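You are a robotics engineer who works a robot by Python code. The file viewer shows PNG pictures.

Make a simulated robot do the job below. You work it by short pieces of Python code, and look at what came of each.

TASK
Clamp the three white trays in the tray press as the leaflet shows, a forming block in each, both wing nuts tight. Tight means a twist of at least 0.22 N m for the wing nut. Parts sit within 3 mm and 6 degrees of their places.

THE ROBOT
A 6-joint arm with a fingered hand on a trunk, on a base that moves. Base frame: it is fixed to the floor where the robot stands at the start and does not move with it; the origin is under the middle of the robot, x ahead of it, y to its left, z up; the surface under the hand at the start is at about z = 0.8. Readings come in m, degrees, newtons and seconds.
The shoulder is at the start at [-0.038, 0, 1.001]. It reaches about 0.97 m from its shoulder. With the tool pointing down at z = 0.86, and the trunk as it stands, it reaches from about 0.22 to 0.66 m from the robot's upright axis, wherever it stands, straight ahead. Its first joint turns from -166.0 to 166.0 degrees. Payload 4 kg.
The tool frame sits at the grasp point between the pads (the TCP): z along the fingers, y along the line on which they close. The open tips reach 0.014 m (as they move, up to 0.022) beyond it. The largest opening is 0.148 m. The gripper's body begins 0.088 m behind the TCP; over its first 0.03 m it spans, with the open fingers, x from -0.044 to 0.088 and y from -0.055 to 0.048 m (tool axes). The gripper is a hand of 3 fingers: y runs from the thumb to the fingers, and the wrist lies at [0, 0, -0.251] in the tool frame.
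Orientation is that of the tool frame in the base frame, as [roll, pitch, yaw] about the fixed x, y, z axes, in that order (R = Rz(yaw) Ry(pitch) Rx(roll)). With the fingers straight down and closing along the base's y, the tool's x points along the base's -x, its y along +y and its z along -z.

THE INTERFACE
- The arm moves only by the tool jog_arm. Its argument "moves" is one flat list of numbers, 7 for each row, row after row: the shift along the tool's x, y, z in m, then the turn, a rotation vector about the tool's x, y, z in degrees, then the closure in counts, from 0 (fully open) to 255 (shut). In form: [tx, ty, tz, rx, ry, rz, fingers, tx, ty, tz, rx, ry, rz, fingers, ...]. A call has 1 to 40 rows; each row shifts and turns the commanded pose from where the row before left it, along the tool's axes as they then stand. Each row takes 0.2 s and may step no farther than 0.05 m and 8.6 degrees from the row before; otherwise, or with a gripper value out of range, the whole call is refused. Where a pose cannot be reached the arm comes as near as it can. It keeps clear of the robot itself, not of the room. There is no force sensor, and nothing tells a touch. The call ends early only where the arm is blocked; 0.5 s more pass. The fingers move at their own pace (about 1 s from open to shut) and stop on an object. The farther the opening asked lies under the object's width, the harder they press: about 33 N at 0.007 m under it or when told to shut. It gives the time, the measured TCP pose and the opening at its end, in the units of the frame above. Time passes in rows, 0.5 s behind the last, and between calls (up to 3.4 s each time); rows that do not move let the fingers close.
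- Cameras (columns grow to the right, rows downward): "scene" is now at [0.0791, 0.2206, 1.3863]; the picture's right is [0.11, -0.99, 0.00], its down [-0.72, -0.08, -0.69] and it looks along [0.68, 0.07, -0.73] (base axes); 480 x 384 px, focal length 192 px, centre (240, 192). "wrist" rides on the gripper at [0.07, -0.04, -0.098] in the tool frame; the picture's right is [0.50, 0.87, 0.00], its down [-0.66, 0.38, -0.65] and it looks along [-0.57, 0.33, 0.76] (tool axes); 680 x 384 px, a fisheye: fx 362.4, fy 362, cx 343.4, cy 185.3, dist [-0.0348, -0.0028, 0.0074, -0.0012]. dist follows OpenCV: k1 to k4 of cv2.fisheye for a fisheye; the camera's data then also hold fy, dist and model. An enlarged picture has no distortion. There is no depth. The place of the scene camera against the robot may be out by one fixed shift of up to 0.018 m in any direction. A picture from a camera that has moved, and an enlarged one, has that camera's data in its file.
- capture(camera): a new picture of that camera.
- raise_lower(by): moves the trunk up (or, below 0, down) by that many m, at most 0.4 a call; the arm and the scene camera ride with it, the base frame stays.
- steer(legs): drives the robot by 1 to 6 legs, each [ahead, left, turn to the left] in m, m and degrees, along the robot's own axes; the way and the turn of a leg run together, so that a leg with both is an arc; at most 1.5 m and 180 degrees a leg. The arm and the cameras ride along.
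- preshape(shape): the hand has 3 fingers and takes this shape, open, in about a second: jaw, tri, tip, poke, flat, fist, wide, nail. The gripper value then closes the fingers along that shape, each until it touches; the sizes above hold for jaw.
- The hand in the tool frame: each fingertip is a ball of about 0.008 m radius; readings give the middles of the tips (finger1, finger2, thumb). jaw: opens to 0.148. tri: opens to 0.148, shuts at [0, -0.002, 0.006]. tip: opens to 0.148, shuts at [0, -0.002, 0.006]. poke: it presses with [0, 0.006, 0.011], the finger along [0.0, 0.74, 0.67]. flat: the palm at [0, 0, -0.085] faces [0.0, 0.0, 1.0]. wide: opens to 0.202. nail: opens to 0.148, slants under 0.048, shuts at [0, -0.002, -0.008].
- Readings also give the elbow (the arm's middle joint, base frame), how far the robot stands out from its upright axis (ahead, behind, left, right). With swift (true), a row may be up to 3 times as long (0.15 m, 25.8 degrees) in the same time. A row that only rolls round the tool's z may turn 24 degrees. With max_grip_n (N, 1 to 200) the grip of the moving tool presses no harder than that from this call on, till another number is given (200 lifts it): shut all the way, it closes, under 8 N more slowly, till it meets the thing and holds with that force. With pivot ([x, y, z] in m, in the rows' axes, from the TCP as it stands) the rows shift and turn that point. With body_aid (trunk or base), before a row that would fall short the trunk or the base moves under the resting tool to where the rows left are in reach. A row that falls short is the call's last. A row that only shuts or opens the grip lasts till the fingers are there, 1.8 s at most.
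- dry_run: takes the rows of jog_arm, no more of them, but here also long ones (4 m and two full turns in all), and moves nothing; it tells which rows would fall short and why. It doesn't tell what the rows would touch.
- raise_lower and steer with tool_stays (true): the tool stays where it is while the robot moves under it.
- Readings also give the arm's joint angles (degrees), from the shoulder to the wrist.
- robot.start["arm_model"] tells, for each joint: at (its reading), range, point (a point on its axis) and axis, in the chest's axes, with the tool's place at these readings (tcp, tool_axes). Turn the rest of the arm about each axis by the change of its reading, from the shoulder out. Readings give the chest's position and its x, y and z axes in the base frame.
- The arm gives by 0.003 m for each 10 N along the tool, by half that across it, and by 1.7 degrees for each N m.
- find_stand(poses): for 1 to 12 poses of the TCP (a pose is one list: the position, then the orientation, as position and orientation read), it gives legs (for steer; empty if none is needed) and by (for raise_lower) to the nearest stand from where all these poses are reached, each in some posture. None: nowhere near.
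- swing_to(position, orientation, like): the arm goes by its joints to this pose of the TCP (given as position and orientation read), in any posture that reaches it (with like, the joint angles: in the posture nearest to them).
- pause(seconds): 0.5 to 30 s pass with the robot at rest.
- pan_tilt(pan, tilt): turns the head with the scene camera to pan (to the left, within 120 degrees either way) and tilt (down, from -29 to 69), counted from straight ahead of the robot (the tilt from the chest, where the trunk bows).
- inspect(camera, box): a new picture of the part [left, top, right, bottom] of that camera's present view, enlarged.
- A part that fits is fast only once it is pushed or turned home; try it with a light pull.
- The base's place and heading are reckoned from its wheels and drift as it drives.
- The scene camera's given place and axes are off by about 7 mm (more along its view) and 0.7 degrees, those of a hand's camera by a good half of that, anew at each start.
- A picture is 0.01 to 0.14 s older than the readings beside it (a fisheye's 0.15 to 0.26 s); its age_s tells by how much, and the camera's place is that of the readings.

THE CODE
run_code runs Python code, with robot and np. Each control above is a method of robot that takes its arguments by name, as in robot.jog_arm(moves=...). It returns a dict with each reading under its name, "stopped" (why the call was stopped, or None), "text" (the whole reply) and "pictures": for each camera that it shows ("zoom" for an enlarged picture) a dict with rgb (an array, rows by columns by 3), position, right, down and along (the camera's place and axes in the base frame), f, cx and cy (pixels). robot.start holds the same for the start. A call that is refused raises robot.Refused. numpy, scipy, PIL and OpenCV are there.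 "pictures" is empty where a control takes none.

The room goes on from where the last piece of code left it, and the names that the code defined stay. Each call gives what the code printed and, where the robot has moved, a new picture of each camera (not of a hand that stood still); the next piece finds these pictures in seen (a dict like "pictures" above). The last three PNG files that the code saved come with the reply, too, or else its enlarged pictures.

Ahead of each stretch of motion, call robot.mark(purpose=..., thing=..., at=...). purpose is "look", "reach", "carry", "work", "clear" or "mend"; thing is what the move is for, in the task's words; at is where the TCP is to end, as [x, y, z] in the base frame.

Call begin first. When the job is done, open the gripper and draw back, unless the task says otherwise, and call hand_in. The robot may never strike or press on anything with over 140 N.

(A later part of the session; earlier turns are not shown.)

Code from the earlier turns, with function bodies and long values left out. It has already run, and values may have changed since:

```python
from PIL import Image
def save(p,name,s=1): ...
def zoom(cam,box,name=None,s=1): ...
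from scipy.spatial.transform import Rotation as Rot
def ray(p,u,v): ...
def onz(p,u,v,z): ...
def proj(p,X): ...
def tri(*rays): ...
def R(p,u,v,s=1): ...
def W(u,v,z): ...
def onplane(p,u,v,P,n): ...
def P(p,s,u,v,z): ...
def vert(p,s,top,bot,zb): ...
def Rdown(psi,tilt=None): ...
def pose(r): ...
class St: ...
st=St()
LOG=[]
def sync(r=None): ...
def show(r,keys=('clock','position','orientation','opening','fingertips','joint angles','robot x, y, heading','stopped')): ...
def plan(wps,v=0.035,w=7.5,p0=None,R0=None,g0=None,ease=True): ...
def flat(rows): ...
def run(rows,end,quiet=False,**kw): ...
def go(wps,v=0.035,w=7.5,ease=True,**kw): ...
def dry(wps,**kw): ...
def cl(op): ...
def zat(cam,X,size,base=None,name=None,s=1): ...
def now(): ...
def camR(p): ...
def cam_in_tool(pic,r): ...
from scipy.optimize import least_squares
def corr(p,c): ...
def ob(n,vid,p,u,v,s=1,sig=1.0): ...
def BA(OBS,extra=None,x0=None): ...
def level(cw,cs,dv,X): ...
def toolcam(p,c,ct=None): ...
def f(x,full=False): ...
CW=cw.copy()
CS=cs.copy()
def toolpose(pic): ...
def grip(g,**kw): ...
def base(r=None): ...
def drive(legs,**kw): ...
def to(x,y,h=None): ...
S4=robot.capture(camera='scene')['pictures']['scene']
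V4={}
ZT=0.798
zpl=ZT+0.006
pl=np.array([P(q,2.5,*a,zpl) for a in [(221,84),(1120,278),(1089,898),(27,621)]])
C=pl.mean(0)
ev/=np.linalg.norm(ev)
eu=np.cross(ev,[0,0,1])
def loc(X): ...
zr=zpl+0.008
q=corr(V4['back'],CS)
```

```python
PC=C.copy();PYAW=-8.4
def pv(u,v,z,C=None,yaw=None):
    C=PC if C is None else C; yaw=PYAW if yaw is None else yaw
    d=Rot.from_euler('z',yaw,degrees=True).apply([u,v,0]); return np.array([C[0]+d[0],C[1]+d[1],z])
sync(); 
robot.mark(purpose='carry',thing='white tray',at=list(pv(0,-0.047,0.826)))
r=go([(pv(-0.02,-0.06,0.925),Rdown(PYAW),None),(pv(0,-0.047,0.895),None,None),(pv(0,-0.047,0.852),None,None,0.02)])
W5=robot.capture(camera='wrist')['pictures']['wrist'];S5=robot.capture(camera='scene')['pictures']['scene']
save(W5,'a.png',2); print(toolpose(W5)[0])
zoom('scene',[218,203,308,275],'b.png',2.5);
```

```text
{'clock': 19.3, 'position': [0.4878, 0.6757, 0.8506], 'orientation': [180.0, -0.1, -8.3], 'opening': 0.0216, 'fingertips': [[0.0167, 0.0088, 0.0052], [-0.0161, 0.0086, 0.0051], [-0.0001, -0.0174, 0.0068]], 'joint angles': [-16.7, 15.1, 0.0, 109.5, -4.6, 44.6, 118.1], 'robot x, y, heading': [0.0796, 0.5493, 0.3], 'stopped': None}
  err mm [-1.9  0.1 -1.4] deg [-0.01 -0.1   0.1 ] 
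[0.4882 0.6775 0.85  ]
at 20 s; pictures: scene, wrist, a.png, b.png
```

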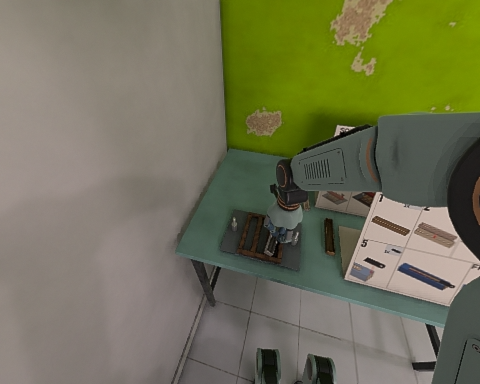

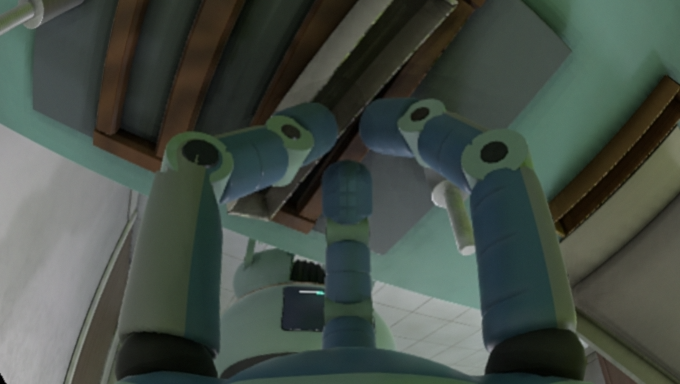

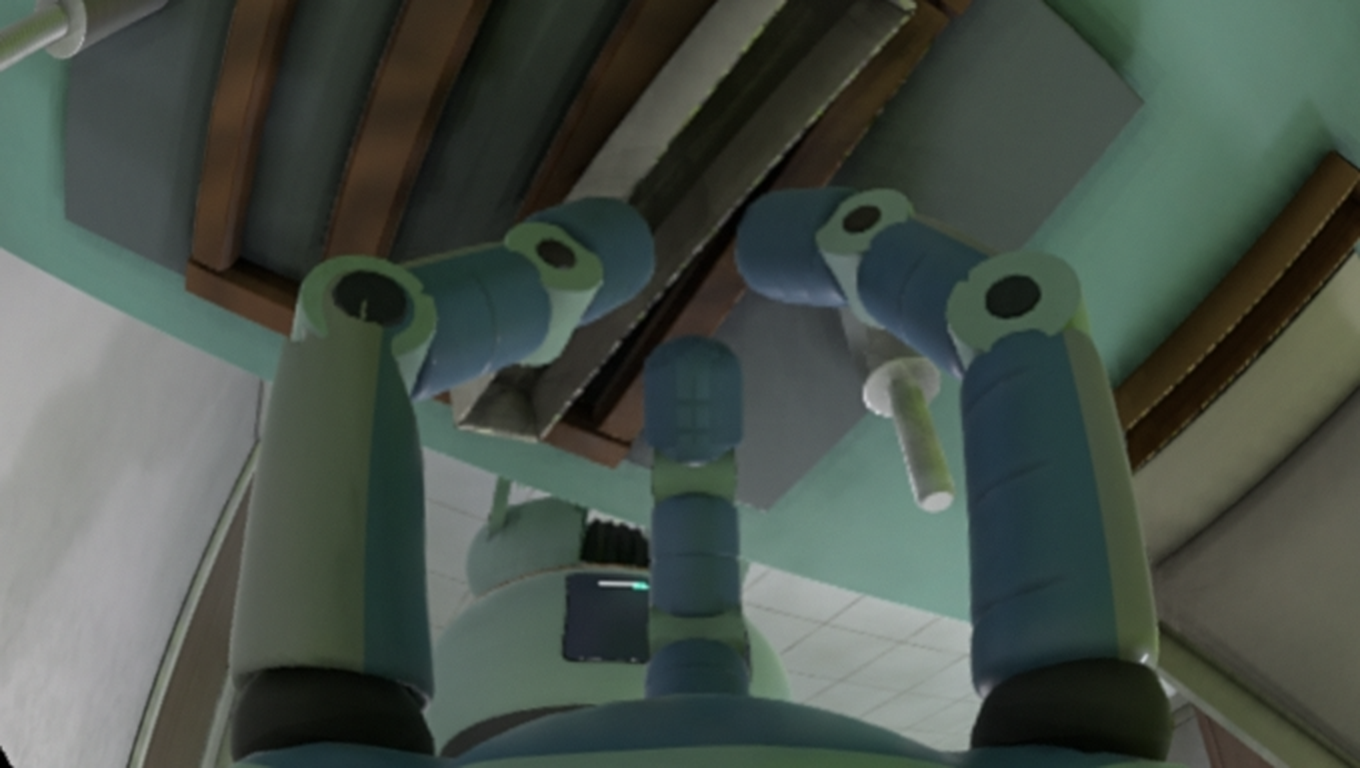

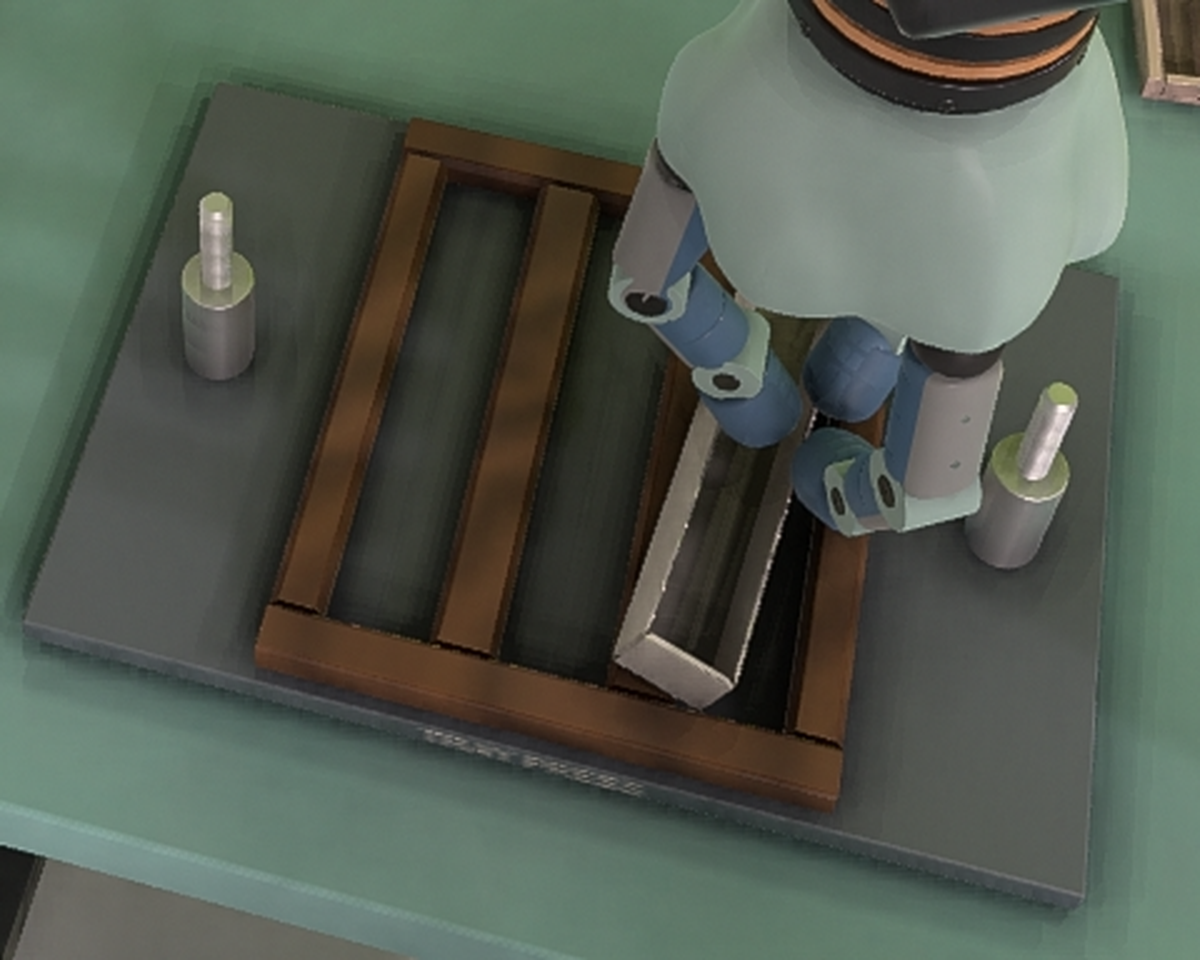

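```python
r=robot.pause(seconds=0.5);show(r);st.last=r
W5=robot.capture(camera='wrist')['pictures']['wrist'];S5=robot.capture(camera='scene')['pictures']['scene']
V5={}
V5['s']=zoom('scene',[235,208,315,272],'a.png',2.5)
V5['wB']=zoom('wrist',[330,0,500,2],'b.png',1.5)
V5['wA']=zoom('wrist',[200,130,350,280],'c.png',1.5)
```

```text
{'clock': 20.3, 'position': [0.4878, 0.6757, 0.8508], 'orientation': [180.0, -0.1, -8.3], 'opening': 0.0, 'fingertips': [[0.0069, 0.0035, 0.0076], [-0.0079, 0.0041, 0.007], [0.0006, -0.0072, 0.0065]], 'joint angles': [-16.7, 15.0, 0.0, 109.5, -4.6, 44.6, 118.0], 'robot x, y, heading': [0.0796, 0.5493, 0.3], 'stopped': None}
at 20 s; pictures: scene, wrist, a.png, b.png, c.png
```

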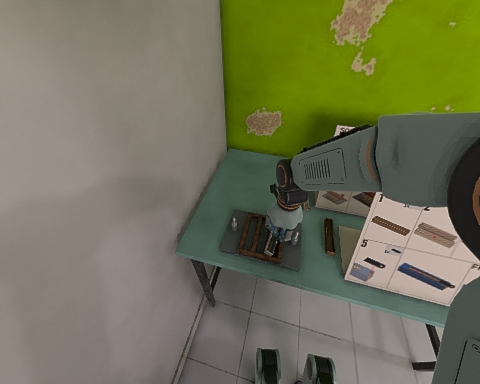

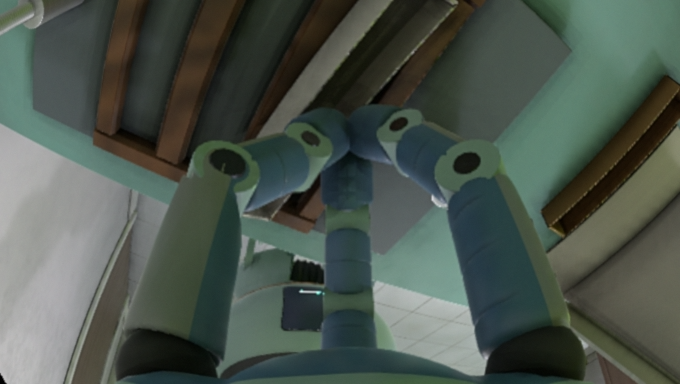

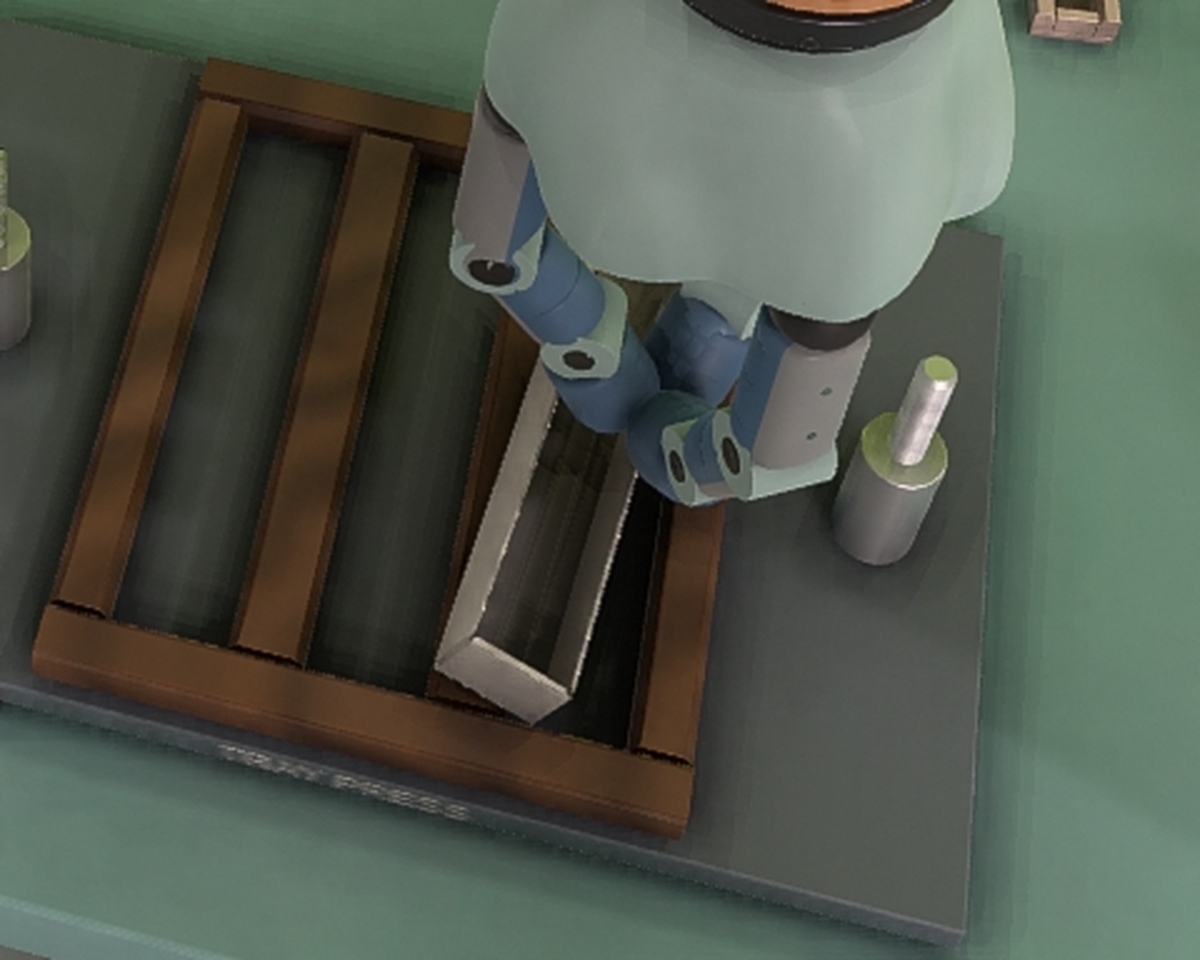

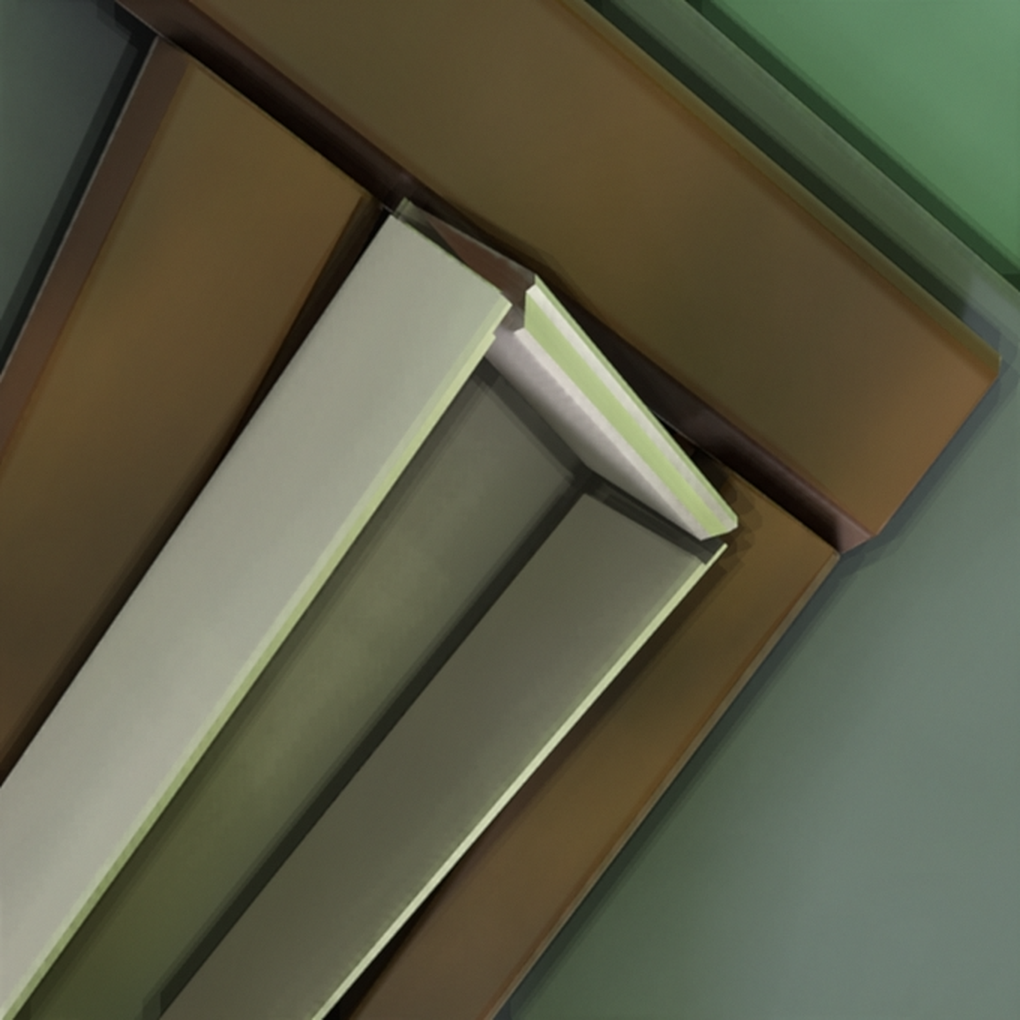

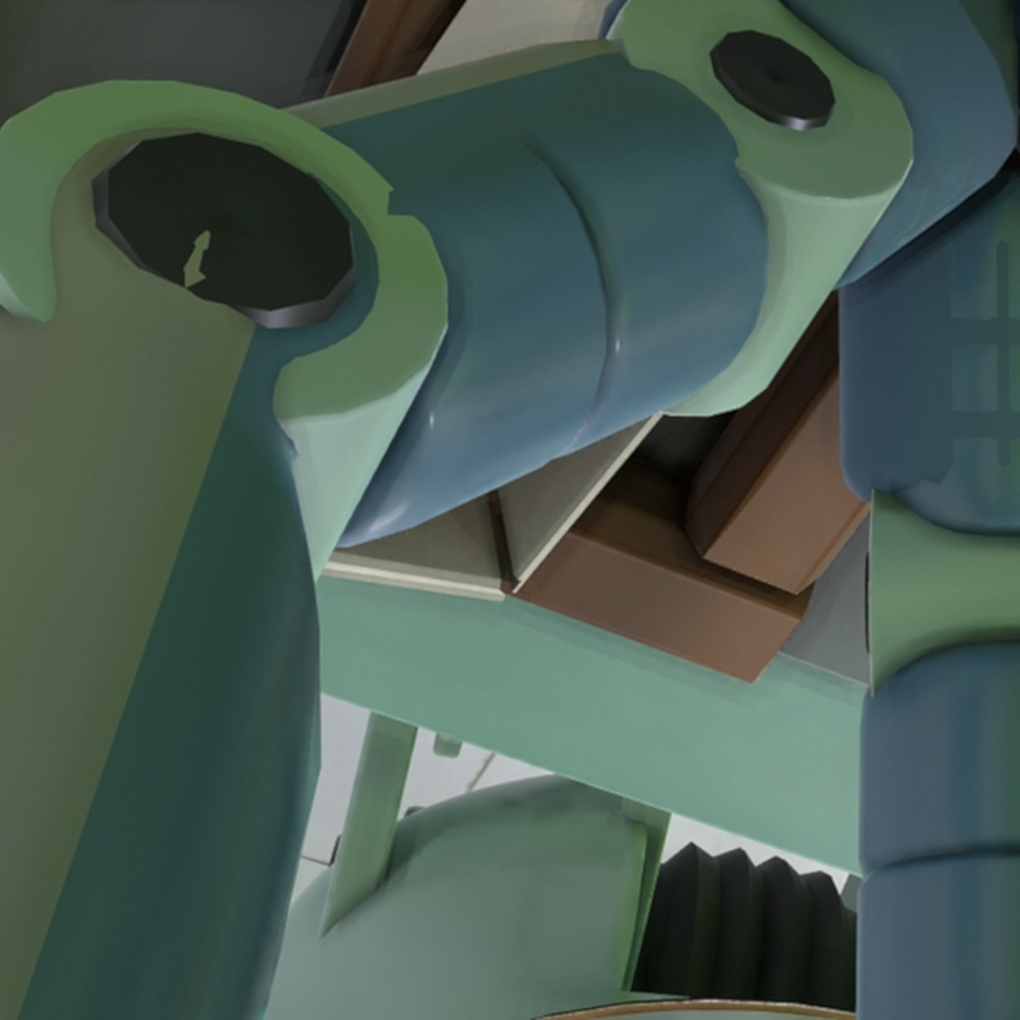

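```python
import os,glob
fs=sorted(glob.glob('*.png'));print([f for f in fs if 'wrist' in f])
ws=[f for f in fs if 'wrist' in f]
ims=[np.array(Image.open(f).convert('RGB')) for f in ws[-6:]]
im=np.concatenate([np.concatenate([i[0:290,210:490] for i in ims[k:k+3]],1) for k in (0,3)],0)
Image.fromarray(im).resize((im.shape[1]*2,im.shape[0]*2),Image.LANCZOS).save('a.png')
```

```text
[]
Traceback (most recent call last):
  File "code28", line 6, in <module>
    im=np.concatenate([np.concatenate([i[0:290,210:490] for i in ims[k:k+3]],1) for k in (0,3)],0)
                       ~~~~~~~~~~~~~~^^^^^^^^^^^^^^^^^^^^^^^^^^^^^^^^^^^^^^^^^^
ValueError: need at least one array to concatenate
at 20 s; pictures: none, as the robot has not moved
```

```python
print(os.listdir('.'))
V5['wL']=zoom('wrist',[0,0,200,170],'a.png',1.5)
V5['wR']=zoom('wrist',[470,0,600,110],'b.png',1.5)
V5['wM']=zoom('wrist',[190,0,350,2],'c.png',1.5)
```

```text
['now.json', '.link', '.new', 'a.png', '.mark', 'c.png', '.shown', 'printed.txt', 'pics', 'b.png']
at 20 s; pictures: a.png, b.png, c.png
```

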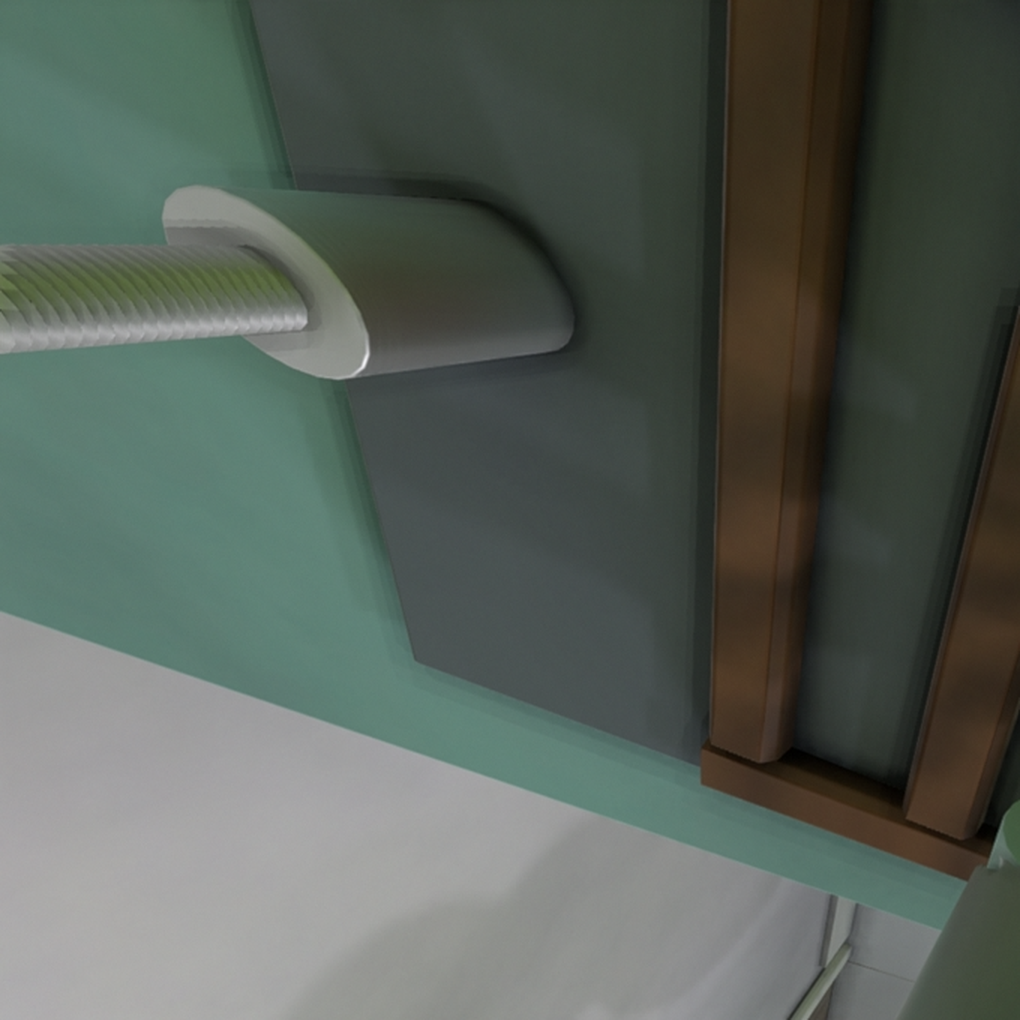

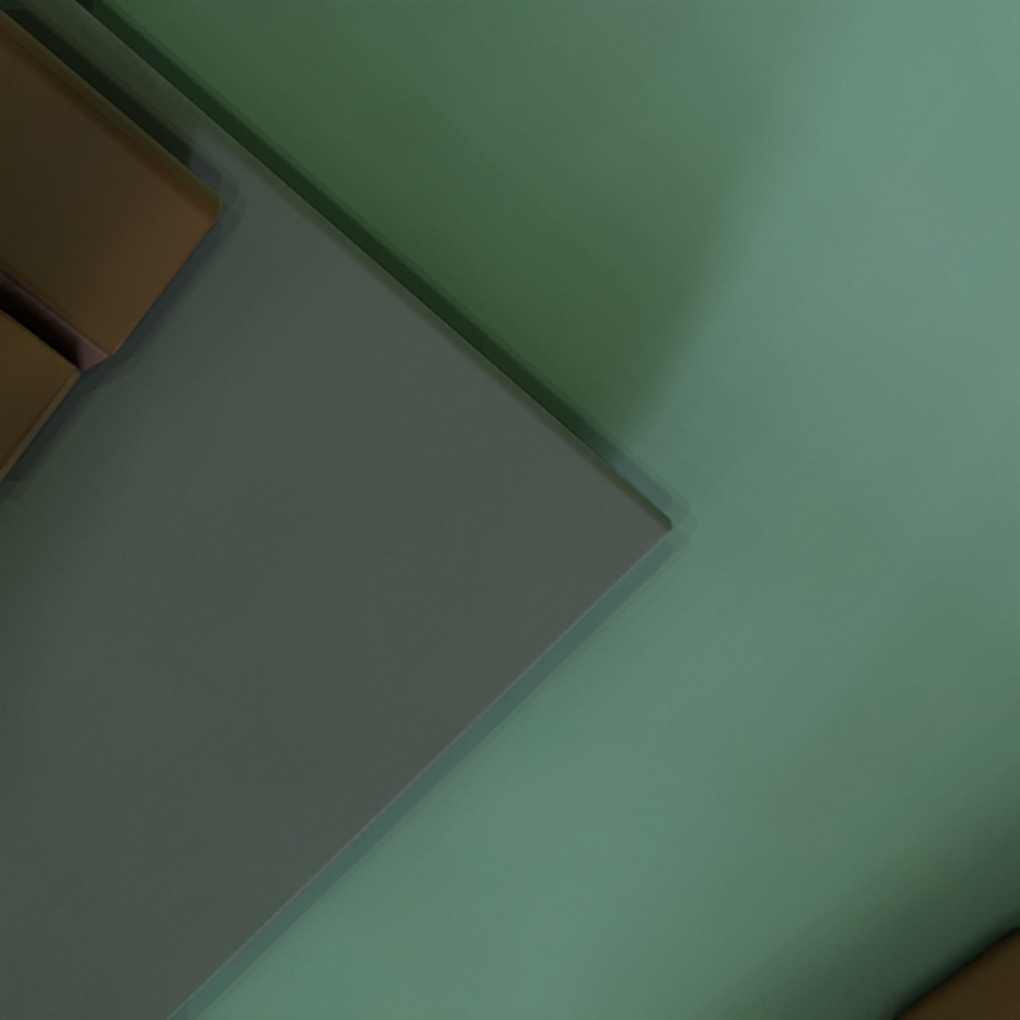

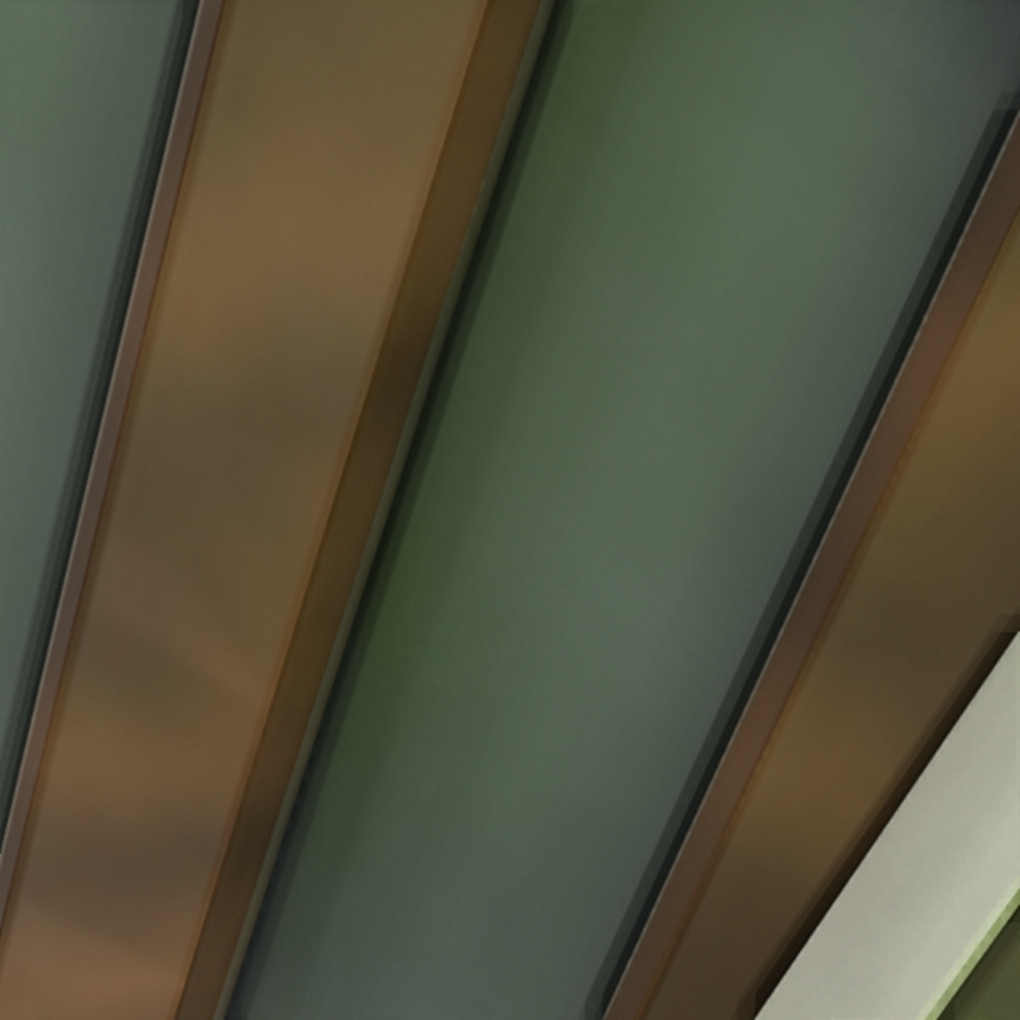

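```python
ws=[f for f in sorted(glob.glob('pics/*')) if 'wrist' in f and f.endswith('.png')];print(ws)
ims=[np.array(Image.open(f).convert('RGB')) for f in ws[-9:]]
im=np.concatenate([np.concatenate([i[0:290,210:490] for i in ims[k:k+3]],1) for k in (0,3,6)],0)
Image.fromarray(im).resize((int(im.shape[1]*1.6),int(im.shape[0]*1.6)),Image.LANCZOS).save('a.png')
qs=corr(V5['s'],CS)
def Wq(k): return corr(V5[k],CW)
a=tri(R(Wq('wR'),672,529,1.5),R(qs,1003,238,2.5));print('plate FR',a)
a=tri(R(Wq('wB'),999,372,1.5),R(corr(V4['press'],CS),911,226,2.5));print('rail FR',a)
a=tri(R(Wq('wA'),752,682,1.5),R(qs,689,818,2.5));print('rail NR',a)
a=tri(R(Wq('wL'),415,659,1.5),R(corr(V4['press'],CS),27,621,2.5));print('plate NL',a)
a=tri(R(Wq('wL'),701,783,1.5),R(qs,33,653,2.5));print('rail NL',a)
a=tri(R(Wq('wA'),510,597,1.5),R(qs,574,695,2.5));print('tray NR',a)
print(pl)
print([P(Wq(k),1.5,u,v,zpl) for k,u,v in [('wR',672,529),('wL',415,659)]],onz(corr(W5,CW),765/2,511/2,zpl))
```

```text
['pics/000_wrist.png', 'pics/001_wrist.png', 'pics/019_wrist.png', 'pics/032_wrist.png', 'pics/033_wrist.png', 'pics/040_wrist.png', 'pics/041_wrist.png', 'pics/048_wrist.png', 'pics/052_wrist.png', 'pics/058_wrist.png', 'pics/060_wrist.png', 'pics/062_wrist.png', 'pics/065_wrist.png', 'pics/069_wrist.png', 'pics/072_wrist.png', 'pics/074_wrist.png', 'pics/079_wrist.png']
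plate FR (array([0.5614, 0.5878, 0.8035]), [0.0008958268535021566, 0.000895826853502037])
rail FR (array([0.5651, 0.6448, 0.8128]), [0.0009440436078775833, 0.0009440436078777923])
rail NR (array([0.4076, 0.6677, 0.8138]), [0.0012901801480391059, 0.0012901801480394294])
plate NL (array([0.4316, 0.8569, 0.8049]), [0.0005403901310065485, 0.0005403901310063374])
rail NL (array([0.4273, 0.8009, 0.8137]), [0.0008344499795593139, 0.0008344499795592015])
tray NR (array([0.4246, 0.6922, 0.8266]), [0.0013922440305475152, 0.001392244030547665])
[[0.5975 0.8327 0.804 ]
 [0.562  0.5877 0.804 ]
 [0.3951 0.6115 0.804 ]
 [0.4316 0.8566 0.804 ]]
[array([0.561 , 0.5892, 0.804 ]), array([0.4309, 0.8584, 0.804 ])] [0.3945 0.6143 0.804 ]
at 20 s; pictures: a.png
```

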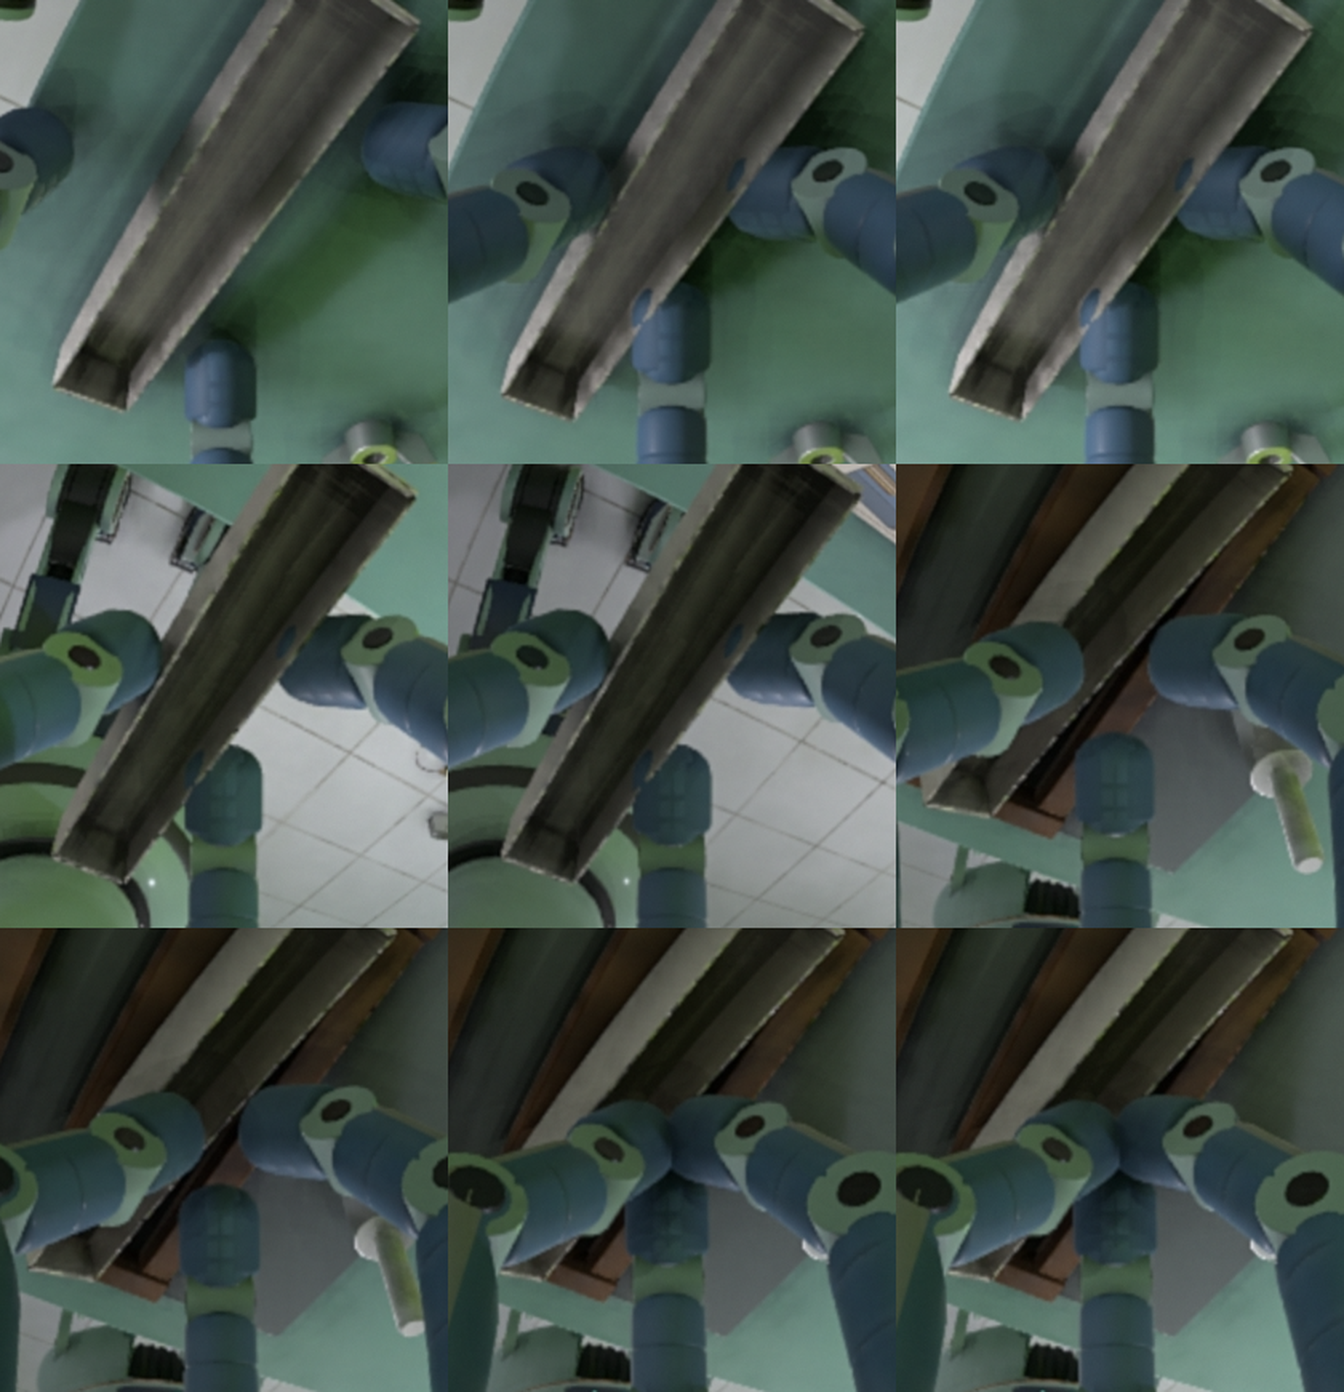

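```python
def fitpose(obs,p0,R0,prior=None):
    """obs: (picture, scale, u, v, model point, sigma px)"""
    def f(x):
        Rr=Rot.from_rotvec(x[3:])*R0
        r=[(proj(q,p0+x[:3]+Rr.apply(m))[0]-[u/s,v/s])/sg for q,s,u,v,m,sg in obs]
        if prior is not None: r.append(x/np.array(prior))
        return np.concatenate(r)
    s=least_squares(f,np.zeros(6),x_scale=1e-3); print('res',np.round(s.fun,1))
    return p0+s.x[:3],Rot.from_rotvec(s.x[3:])*R0
def shifted(q,d): q=dict(q);q['position']=q['position']+np.array(d);return q
TL,TW,TH=0.1322,0.0233,0.0152
qs=shifted(corr(V5['s'],CS),[-0.0006,0.002,0])
a,b,h=TL/2,TW/2,TH
obs=[(qs,2.5,574,695,[-a,-b,h],1),(qs,2.5,473,636,[-a,b,h],1),(qs,2.5,436,666,[-a,b-.0005,0],1.5),(qs,2.5,534,724,[-a,-b+.0005,0],1.5),
(Wq('wB'),1.5,523,290,[a,b,h],6),(Wq('wB'),1.5,733,537,[a,-b,h],6),(Wq('wB'),1.5,395,207,[a,b-.0005,0],8),(Wq('wA'),1.5,510,597,[-a,-b,h],4)]
PC=np.array([0.496,0.7241,0.804])
tp,tR=fitpose(obs,pv(0,-0.035,0.81),Rot.from_euler('z',-14,degrees=True))
Rp=Rot.from_euler('z',PYAW,degrees=True)
print((Rp.inv()*tR).as_euler('xyz',degrees=True))
for m in [[-a,b,0],[-a,-b,0],[a,b,0],[a,-b,0],[-a,b,h],[-a,-b,h],[a,b,h],[a,-b,h]]: print(m,Rp.inv().apply(tp+tR.apply(m)-PC)*1e3)
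print('TCP',Rp.inv().apply(toolpose(W5)[0]-PC)*1e3,Rp.inv().apply(st.p-PC)*1e3)
# rail profile of the middle slot, seen from above by the wrist camera
for k,pts in dict(wM=[((109,490),0.009),((335,490),0.009),((392,490),0.005),((88,490),0.005),((846,490),0.005),((893,490),0.009)],wB=[((190,55),.009),((365,195),.009),((158,37),.005),((838,553),.008),((878,532),.009),((999,372),.009)]).items():
    for (u,v),z in pts: print(k,u,v,Rp.inv().apply(P(Wq(k),1.5,u,v,zpl+z)-PC)*1e3)
```

```text
res [-1.   0.6 -0.3  0.5  1.  -0.5 -0.3 -1.1 -0.3  0.1 -0.3 -0.8  1.   0.6  0.6  0.5]
[21.3621  2.9307 -6.6257]
[-0.0661, 0.01165, 0] [-63.9081 -14.0264  16.4204]
[-0.0661, -0.01165, 0] [-66.8429 -35.5306   7.9442]
[0.0661, 0.01165, 0] [ 67.2372 -29.2601   9.6613]
[0.0661, -0.01165, 0] [ 64.3024 -50.7643   1.1851]
[-0.0661, 0.01165, 0.0152] [-63.828  -19.6097  30.5576]
[-0.0661, -0.01165, 0.0152] [-66.7628 -41.1139  22.0814]
[0.0661, 0.01165, 0.0152] [ 67.3173 -34.8434  23.7985]
[0.0661, -0.01165, 0.0152] [ 64.3825 -56.3476  15.3223]
TCP [ -0.8817 -47.2269  46.1304] [  0.8189 -48.8769  48.    ]
wM 109 490 [17.4072 27.1309  9.    ]
wM 335 490 [24.3671 15.0245  9.    ]
wM 392 490 [24.9984 12.5221  5.    ]
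wM 88 490 [15.3625 29.2834  5.    ]
wM 846 490 [ 39.4178 -12.5599   5.    ]
wM 893 490 [ 41.5868 -14.9284   9.    ]
wB 190 55 [ 66.8551 -14.4336   9.    ]
wB 365 195 [ 66.6615 -27.0493   9.    ]
wB 158 37 [ 66.6608 -12.5659   5.    ]
wB 838 553 [ 66.9605 -66.4509   8.    ]
wB 878 532 [ 69.1897 -67.4247   9.    ]
wB 999 372 [ 79.5201 -67.3693   9.    ]
at 20 s; pictures: none, as the robot has not moved
```

```python
off=toolpose(W5)[0]-st.p
def pc(u,v,h): return pv(u,v,zpl+h)-off
robot.mark(purpose='mend',thing='white tray',at=list(pv(-0.04,-0.021,0.8305)))
r=go([(pc(-0.015,-0.015,0.05),None,None,0.02),(pc(-0.04,0.004,0.046),None,None,0.02),(pc(-0.04,0.004,0.0265),None,None,0.012),(pc(-0.04,-0.008,0.0265),None,None,0.006),(pc(-0.04,-0.021,0.0265),None,None,0.004)])
W6=robot.capture(camera='wrist')['pictures']['wrist']
print('TCP',Rp.inv().apply(toolpose(W6)[0]-PC)*1e3)
zoom('scene',[235,208,315,272],'a.png',2.5);zoom('wrist',[330,0,500,2],'b.png',1.2);
```

```text
{'clock': 23.2, 'position': [0.4547, 0.7085, 0.8347], 'orientation': [-179.8, 0.0, -8.3], 'opening': 0.0, 'fingertips': [[0.0046, 0.0013, 0.007], [-0.0065, 0.0025, 0.0066], [0.0006, -0.0072, 0.0065]], 'joint angles': [-22.0, 14.4, 0.0, 114.8, -6.4, 40.3, 124.9], 'robot x, y, heading': [0.0796, 0.5494, 0.3], 'stopped': None}
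  err mm [-0.1  1.2  2.3] deg [ 0.2  -0.03  0.1 ] 
TCP [-41.4716 -20.4252  30.4012]
at 23 s; pictures: scene, wrist, a.png, b.png
```

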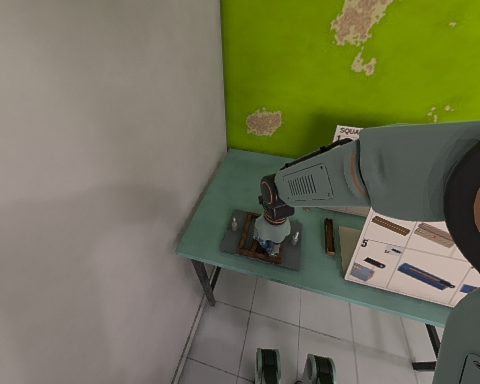

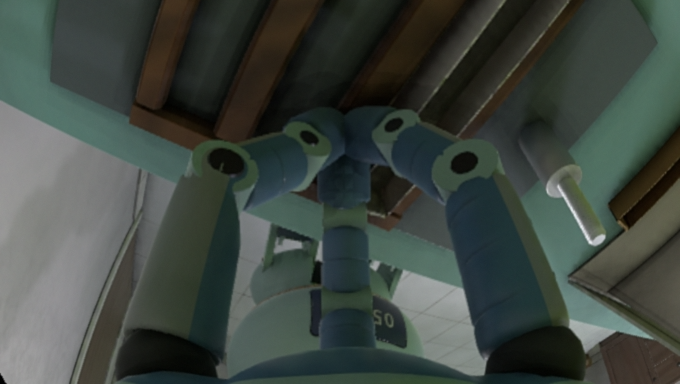

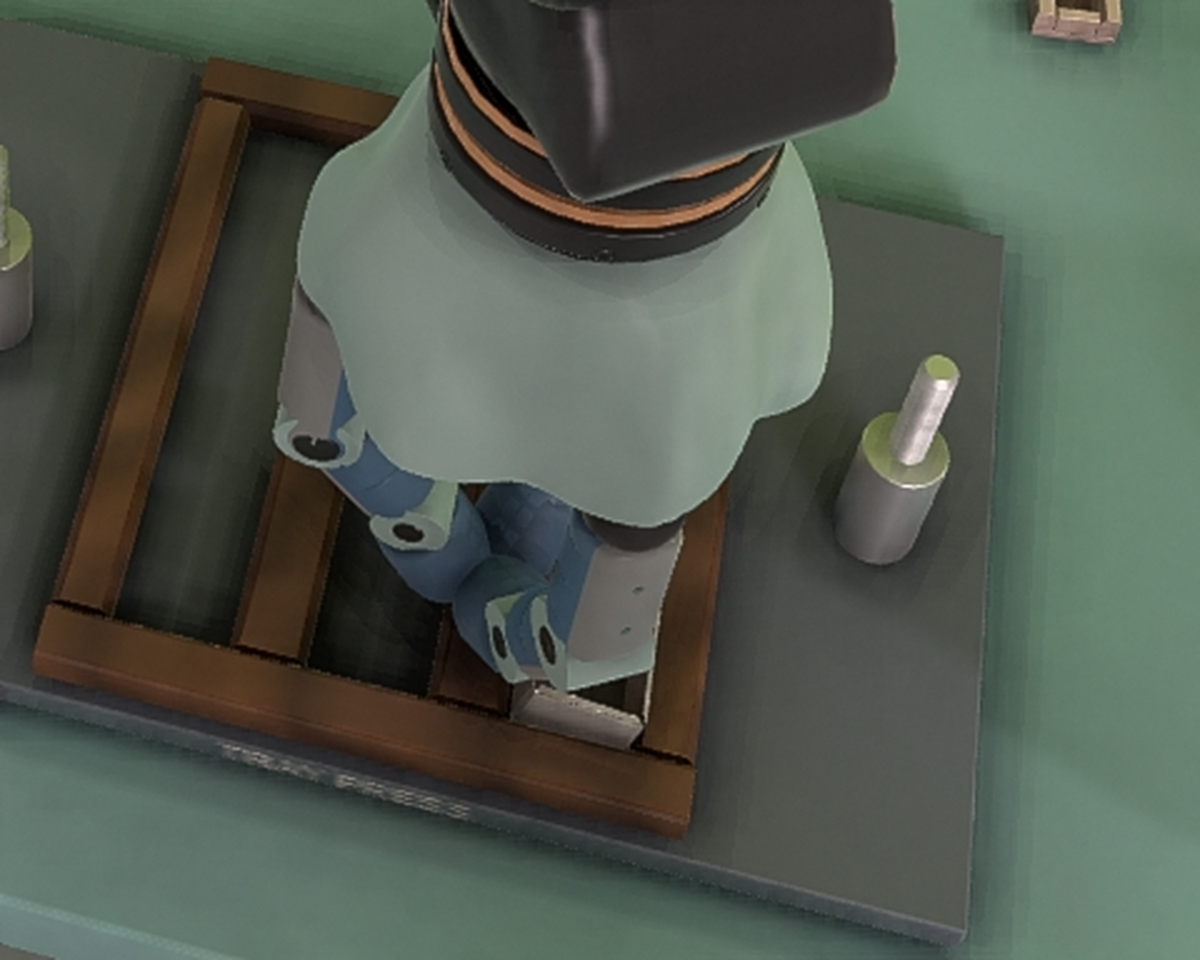

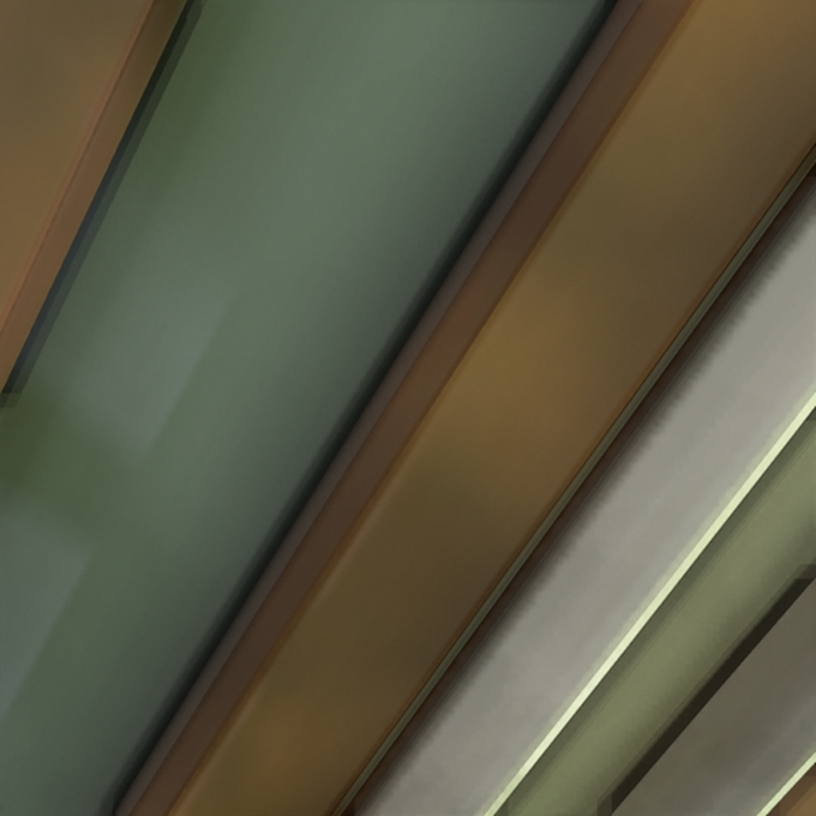

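```python
robot.mark(purpose='clear',thing='white tray',at=list(pv(-0.04,-0.015,0.8305)))
r=go([(pc(-0.04,-0.0155,0.0265),None,None,0.004)])
W6=robot.capture(camera='wrist')['pictures']['wrist']
print('TCP',Rp.inv().apply(toolpose(W6)[0]-PC)*1e3)
zoom('scene',[235,208,315,272],'a.png',2.5);zoom('wrist',[280,70,420,210],'b.png',1.2);
```

```text
{'clock': 23.9, 'position': [0.4562, 0.7115, 0.835], 'orientation': [179.9, -0.2, -8.3], 'opening': 0.0, 'fingertips': [[0.0049, 0.0043, 0.0069], [-0.0074, 0.004, 0.0059], [-0.0001, -0.0059, 0.0071]], 'joint angles': [-22.5, 14.6, 0.0, 114.4, -6.8, 40.5, 125.8], 'robot x, y, heading': [0.0796, 0.5492, 0.3], 'stopped': None}
  err mm [ 0.6 -1.2  2.6] deg [-0.13 -0.18  0.1 ] 
TCP [-41.4157 -16.4391  29.9225]
at 24 s; pictures: scene, wrist, a.png, b.png
```

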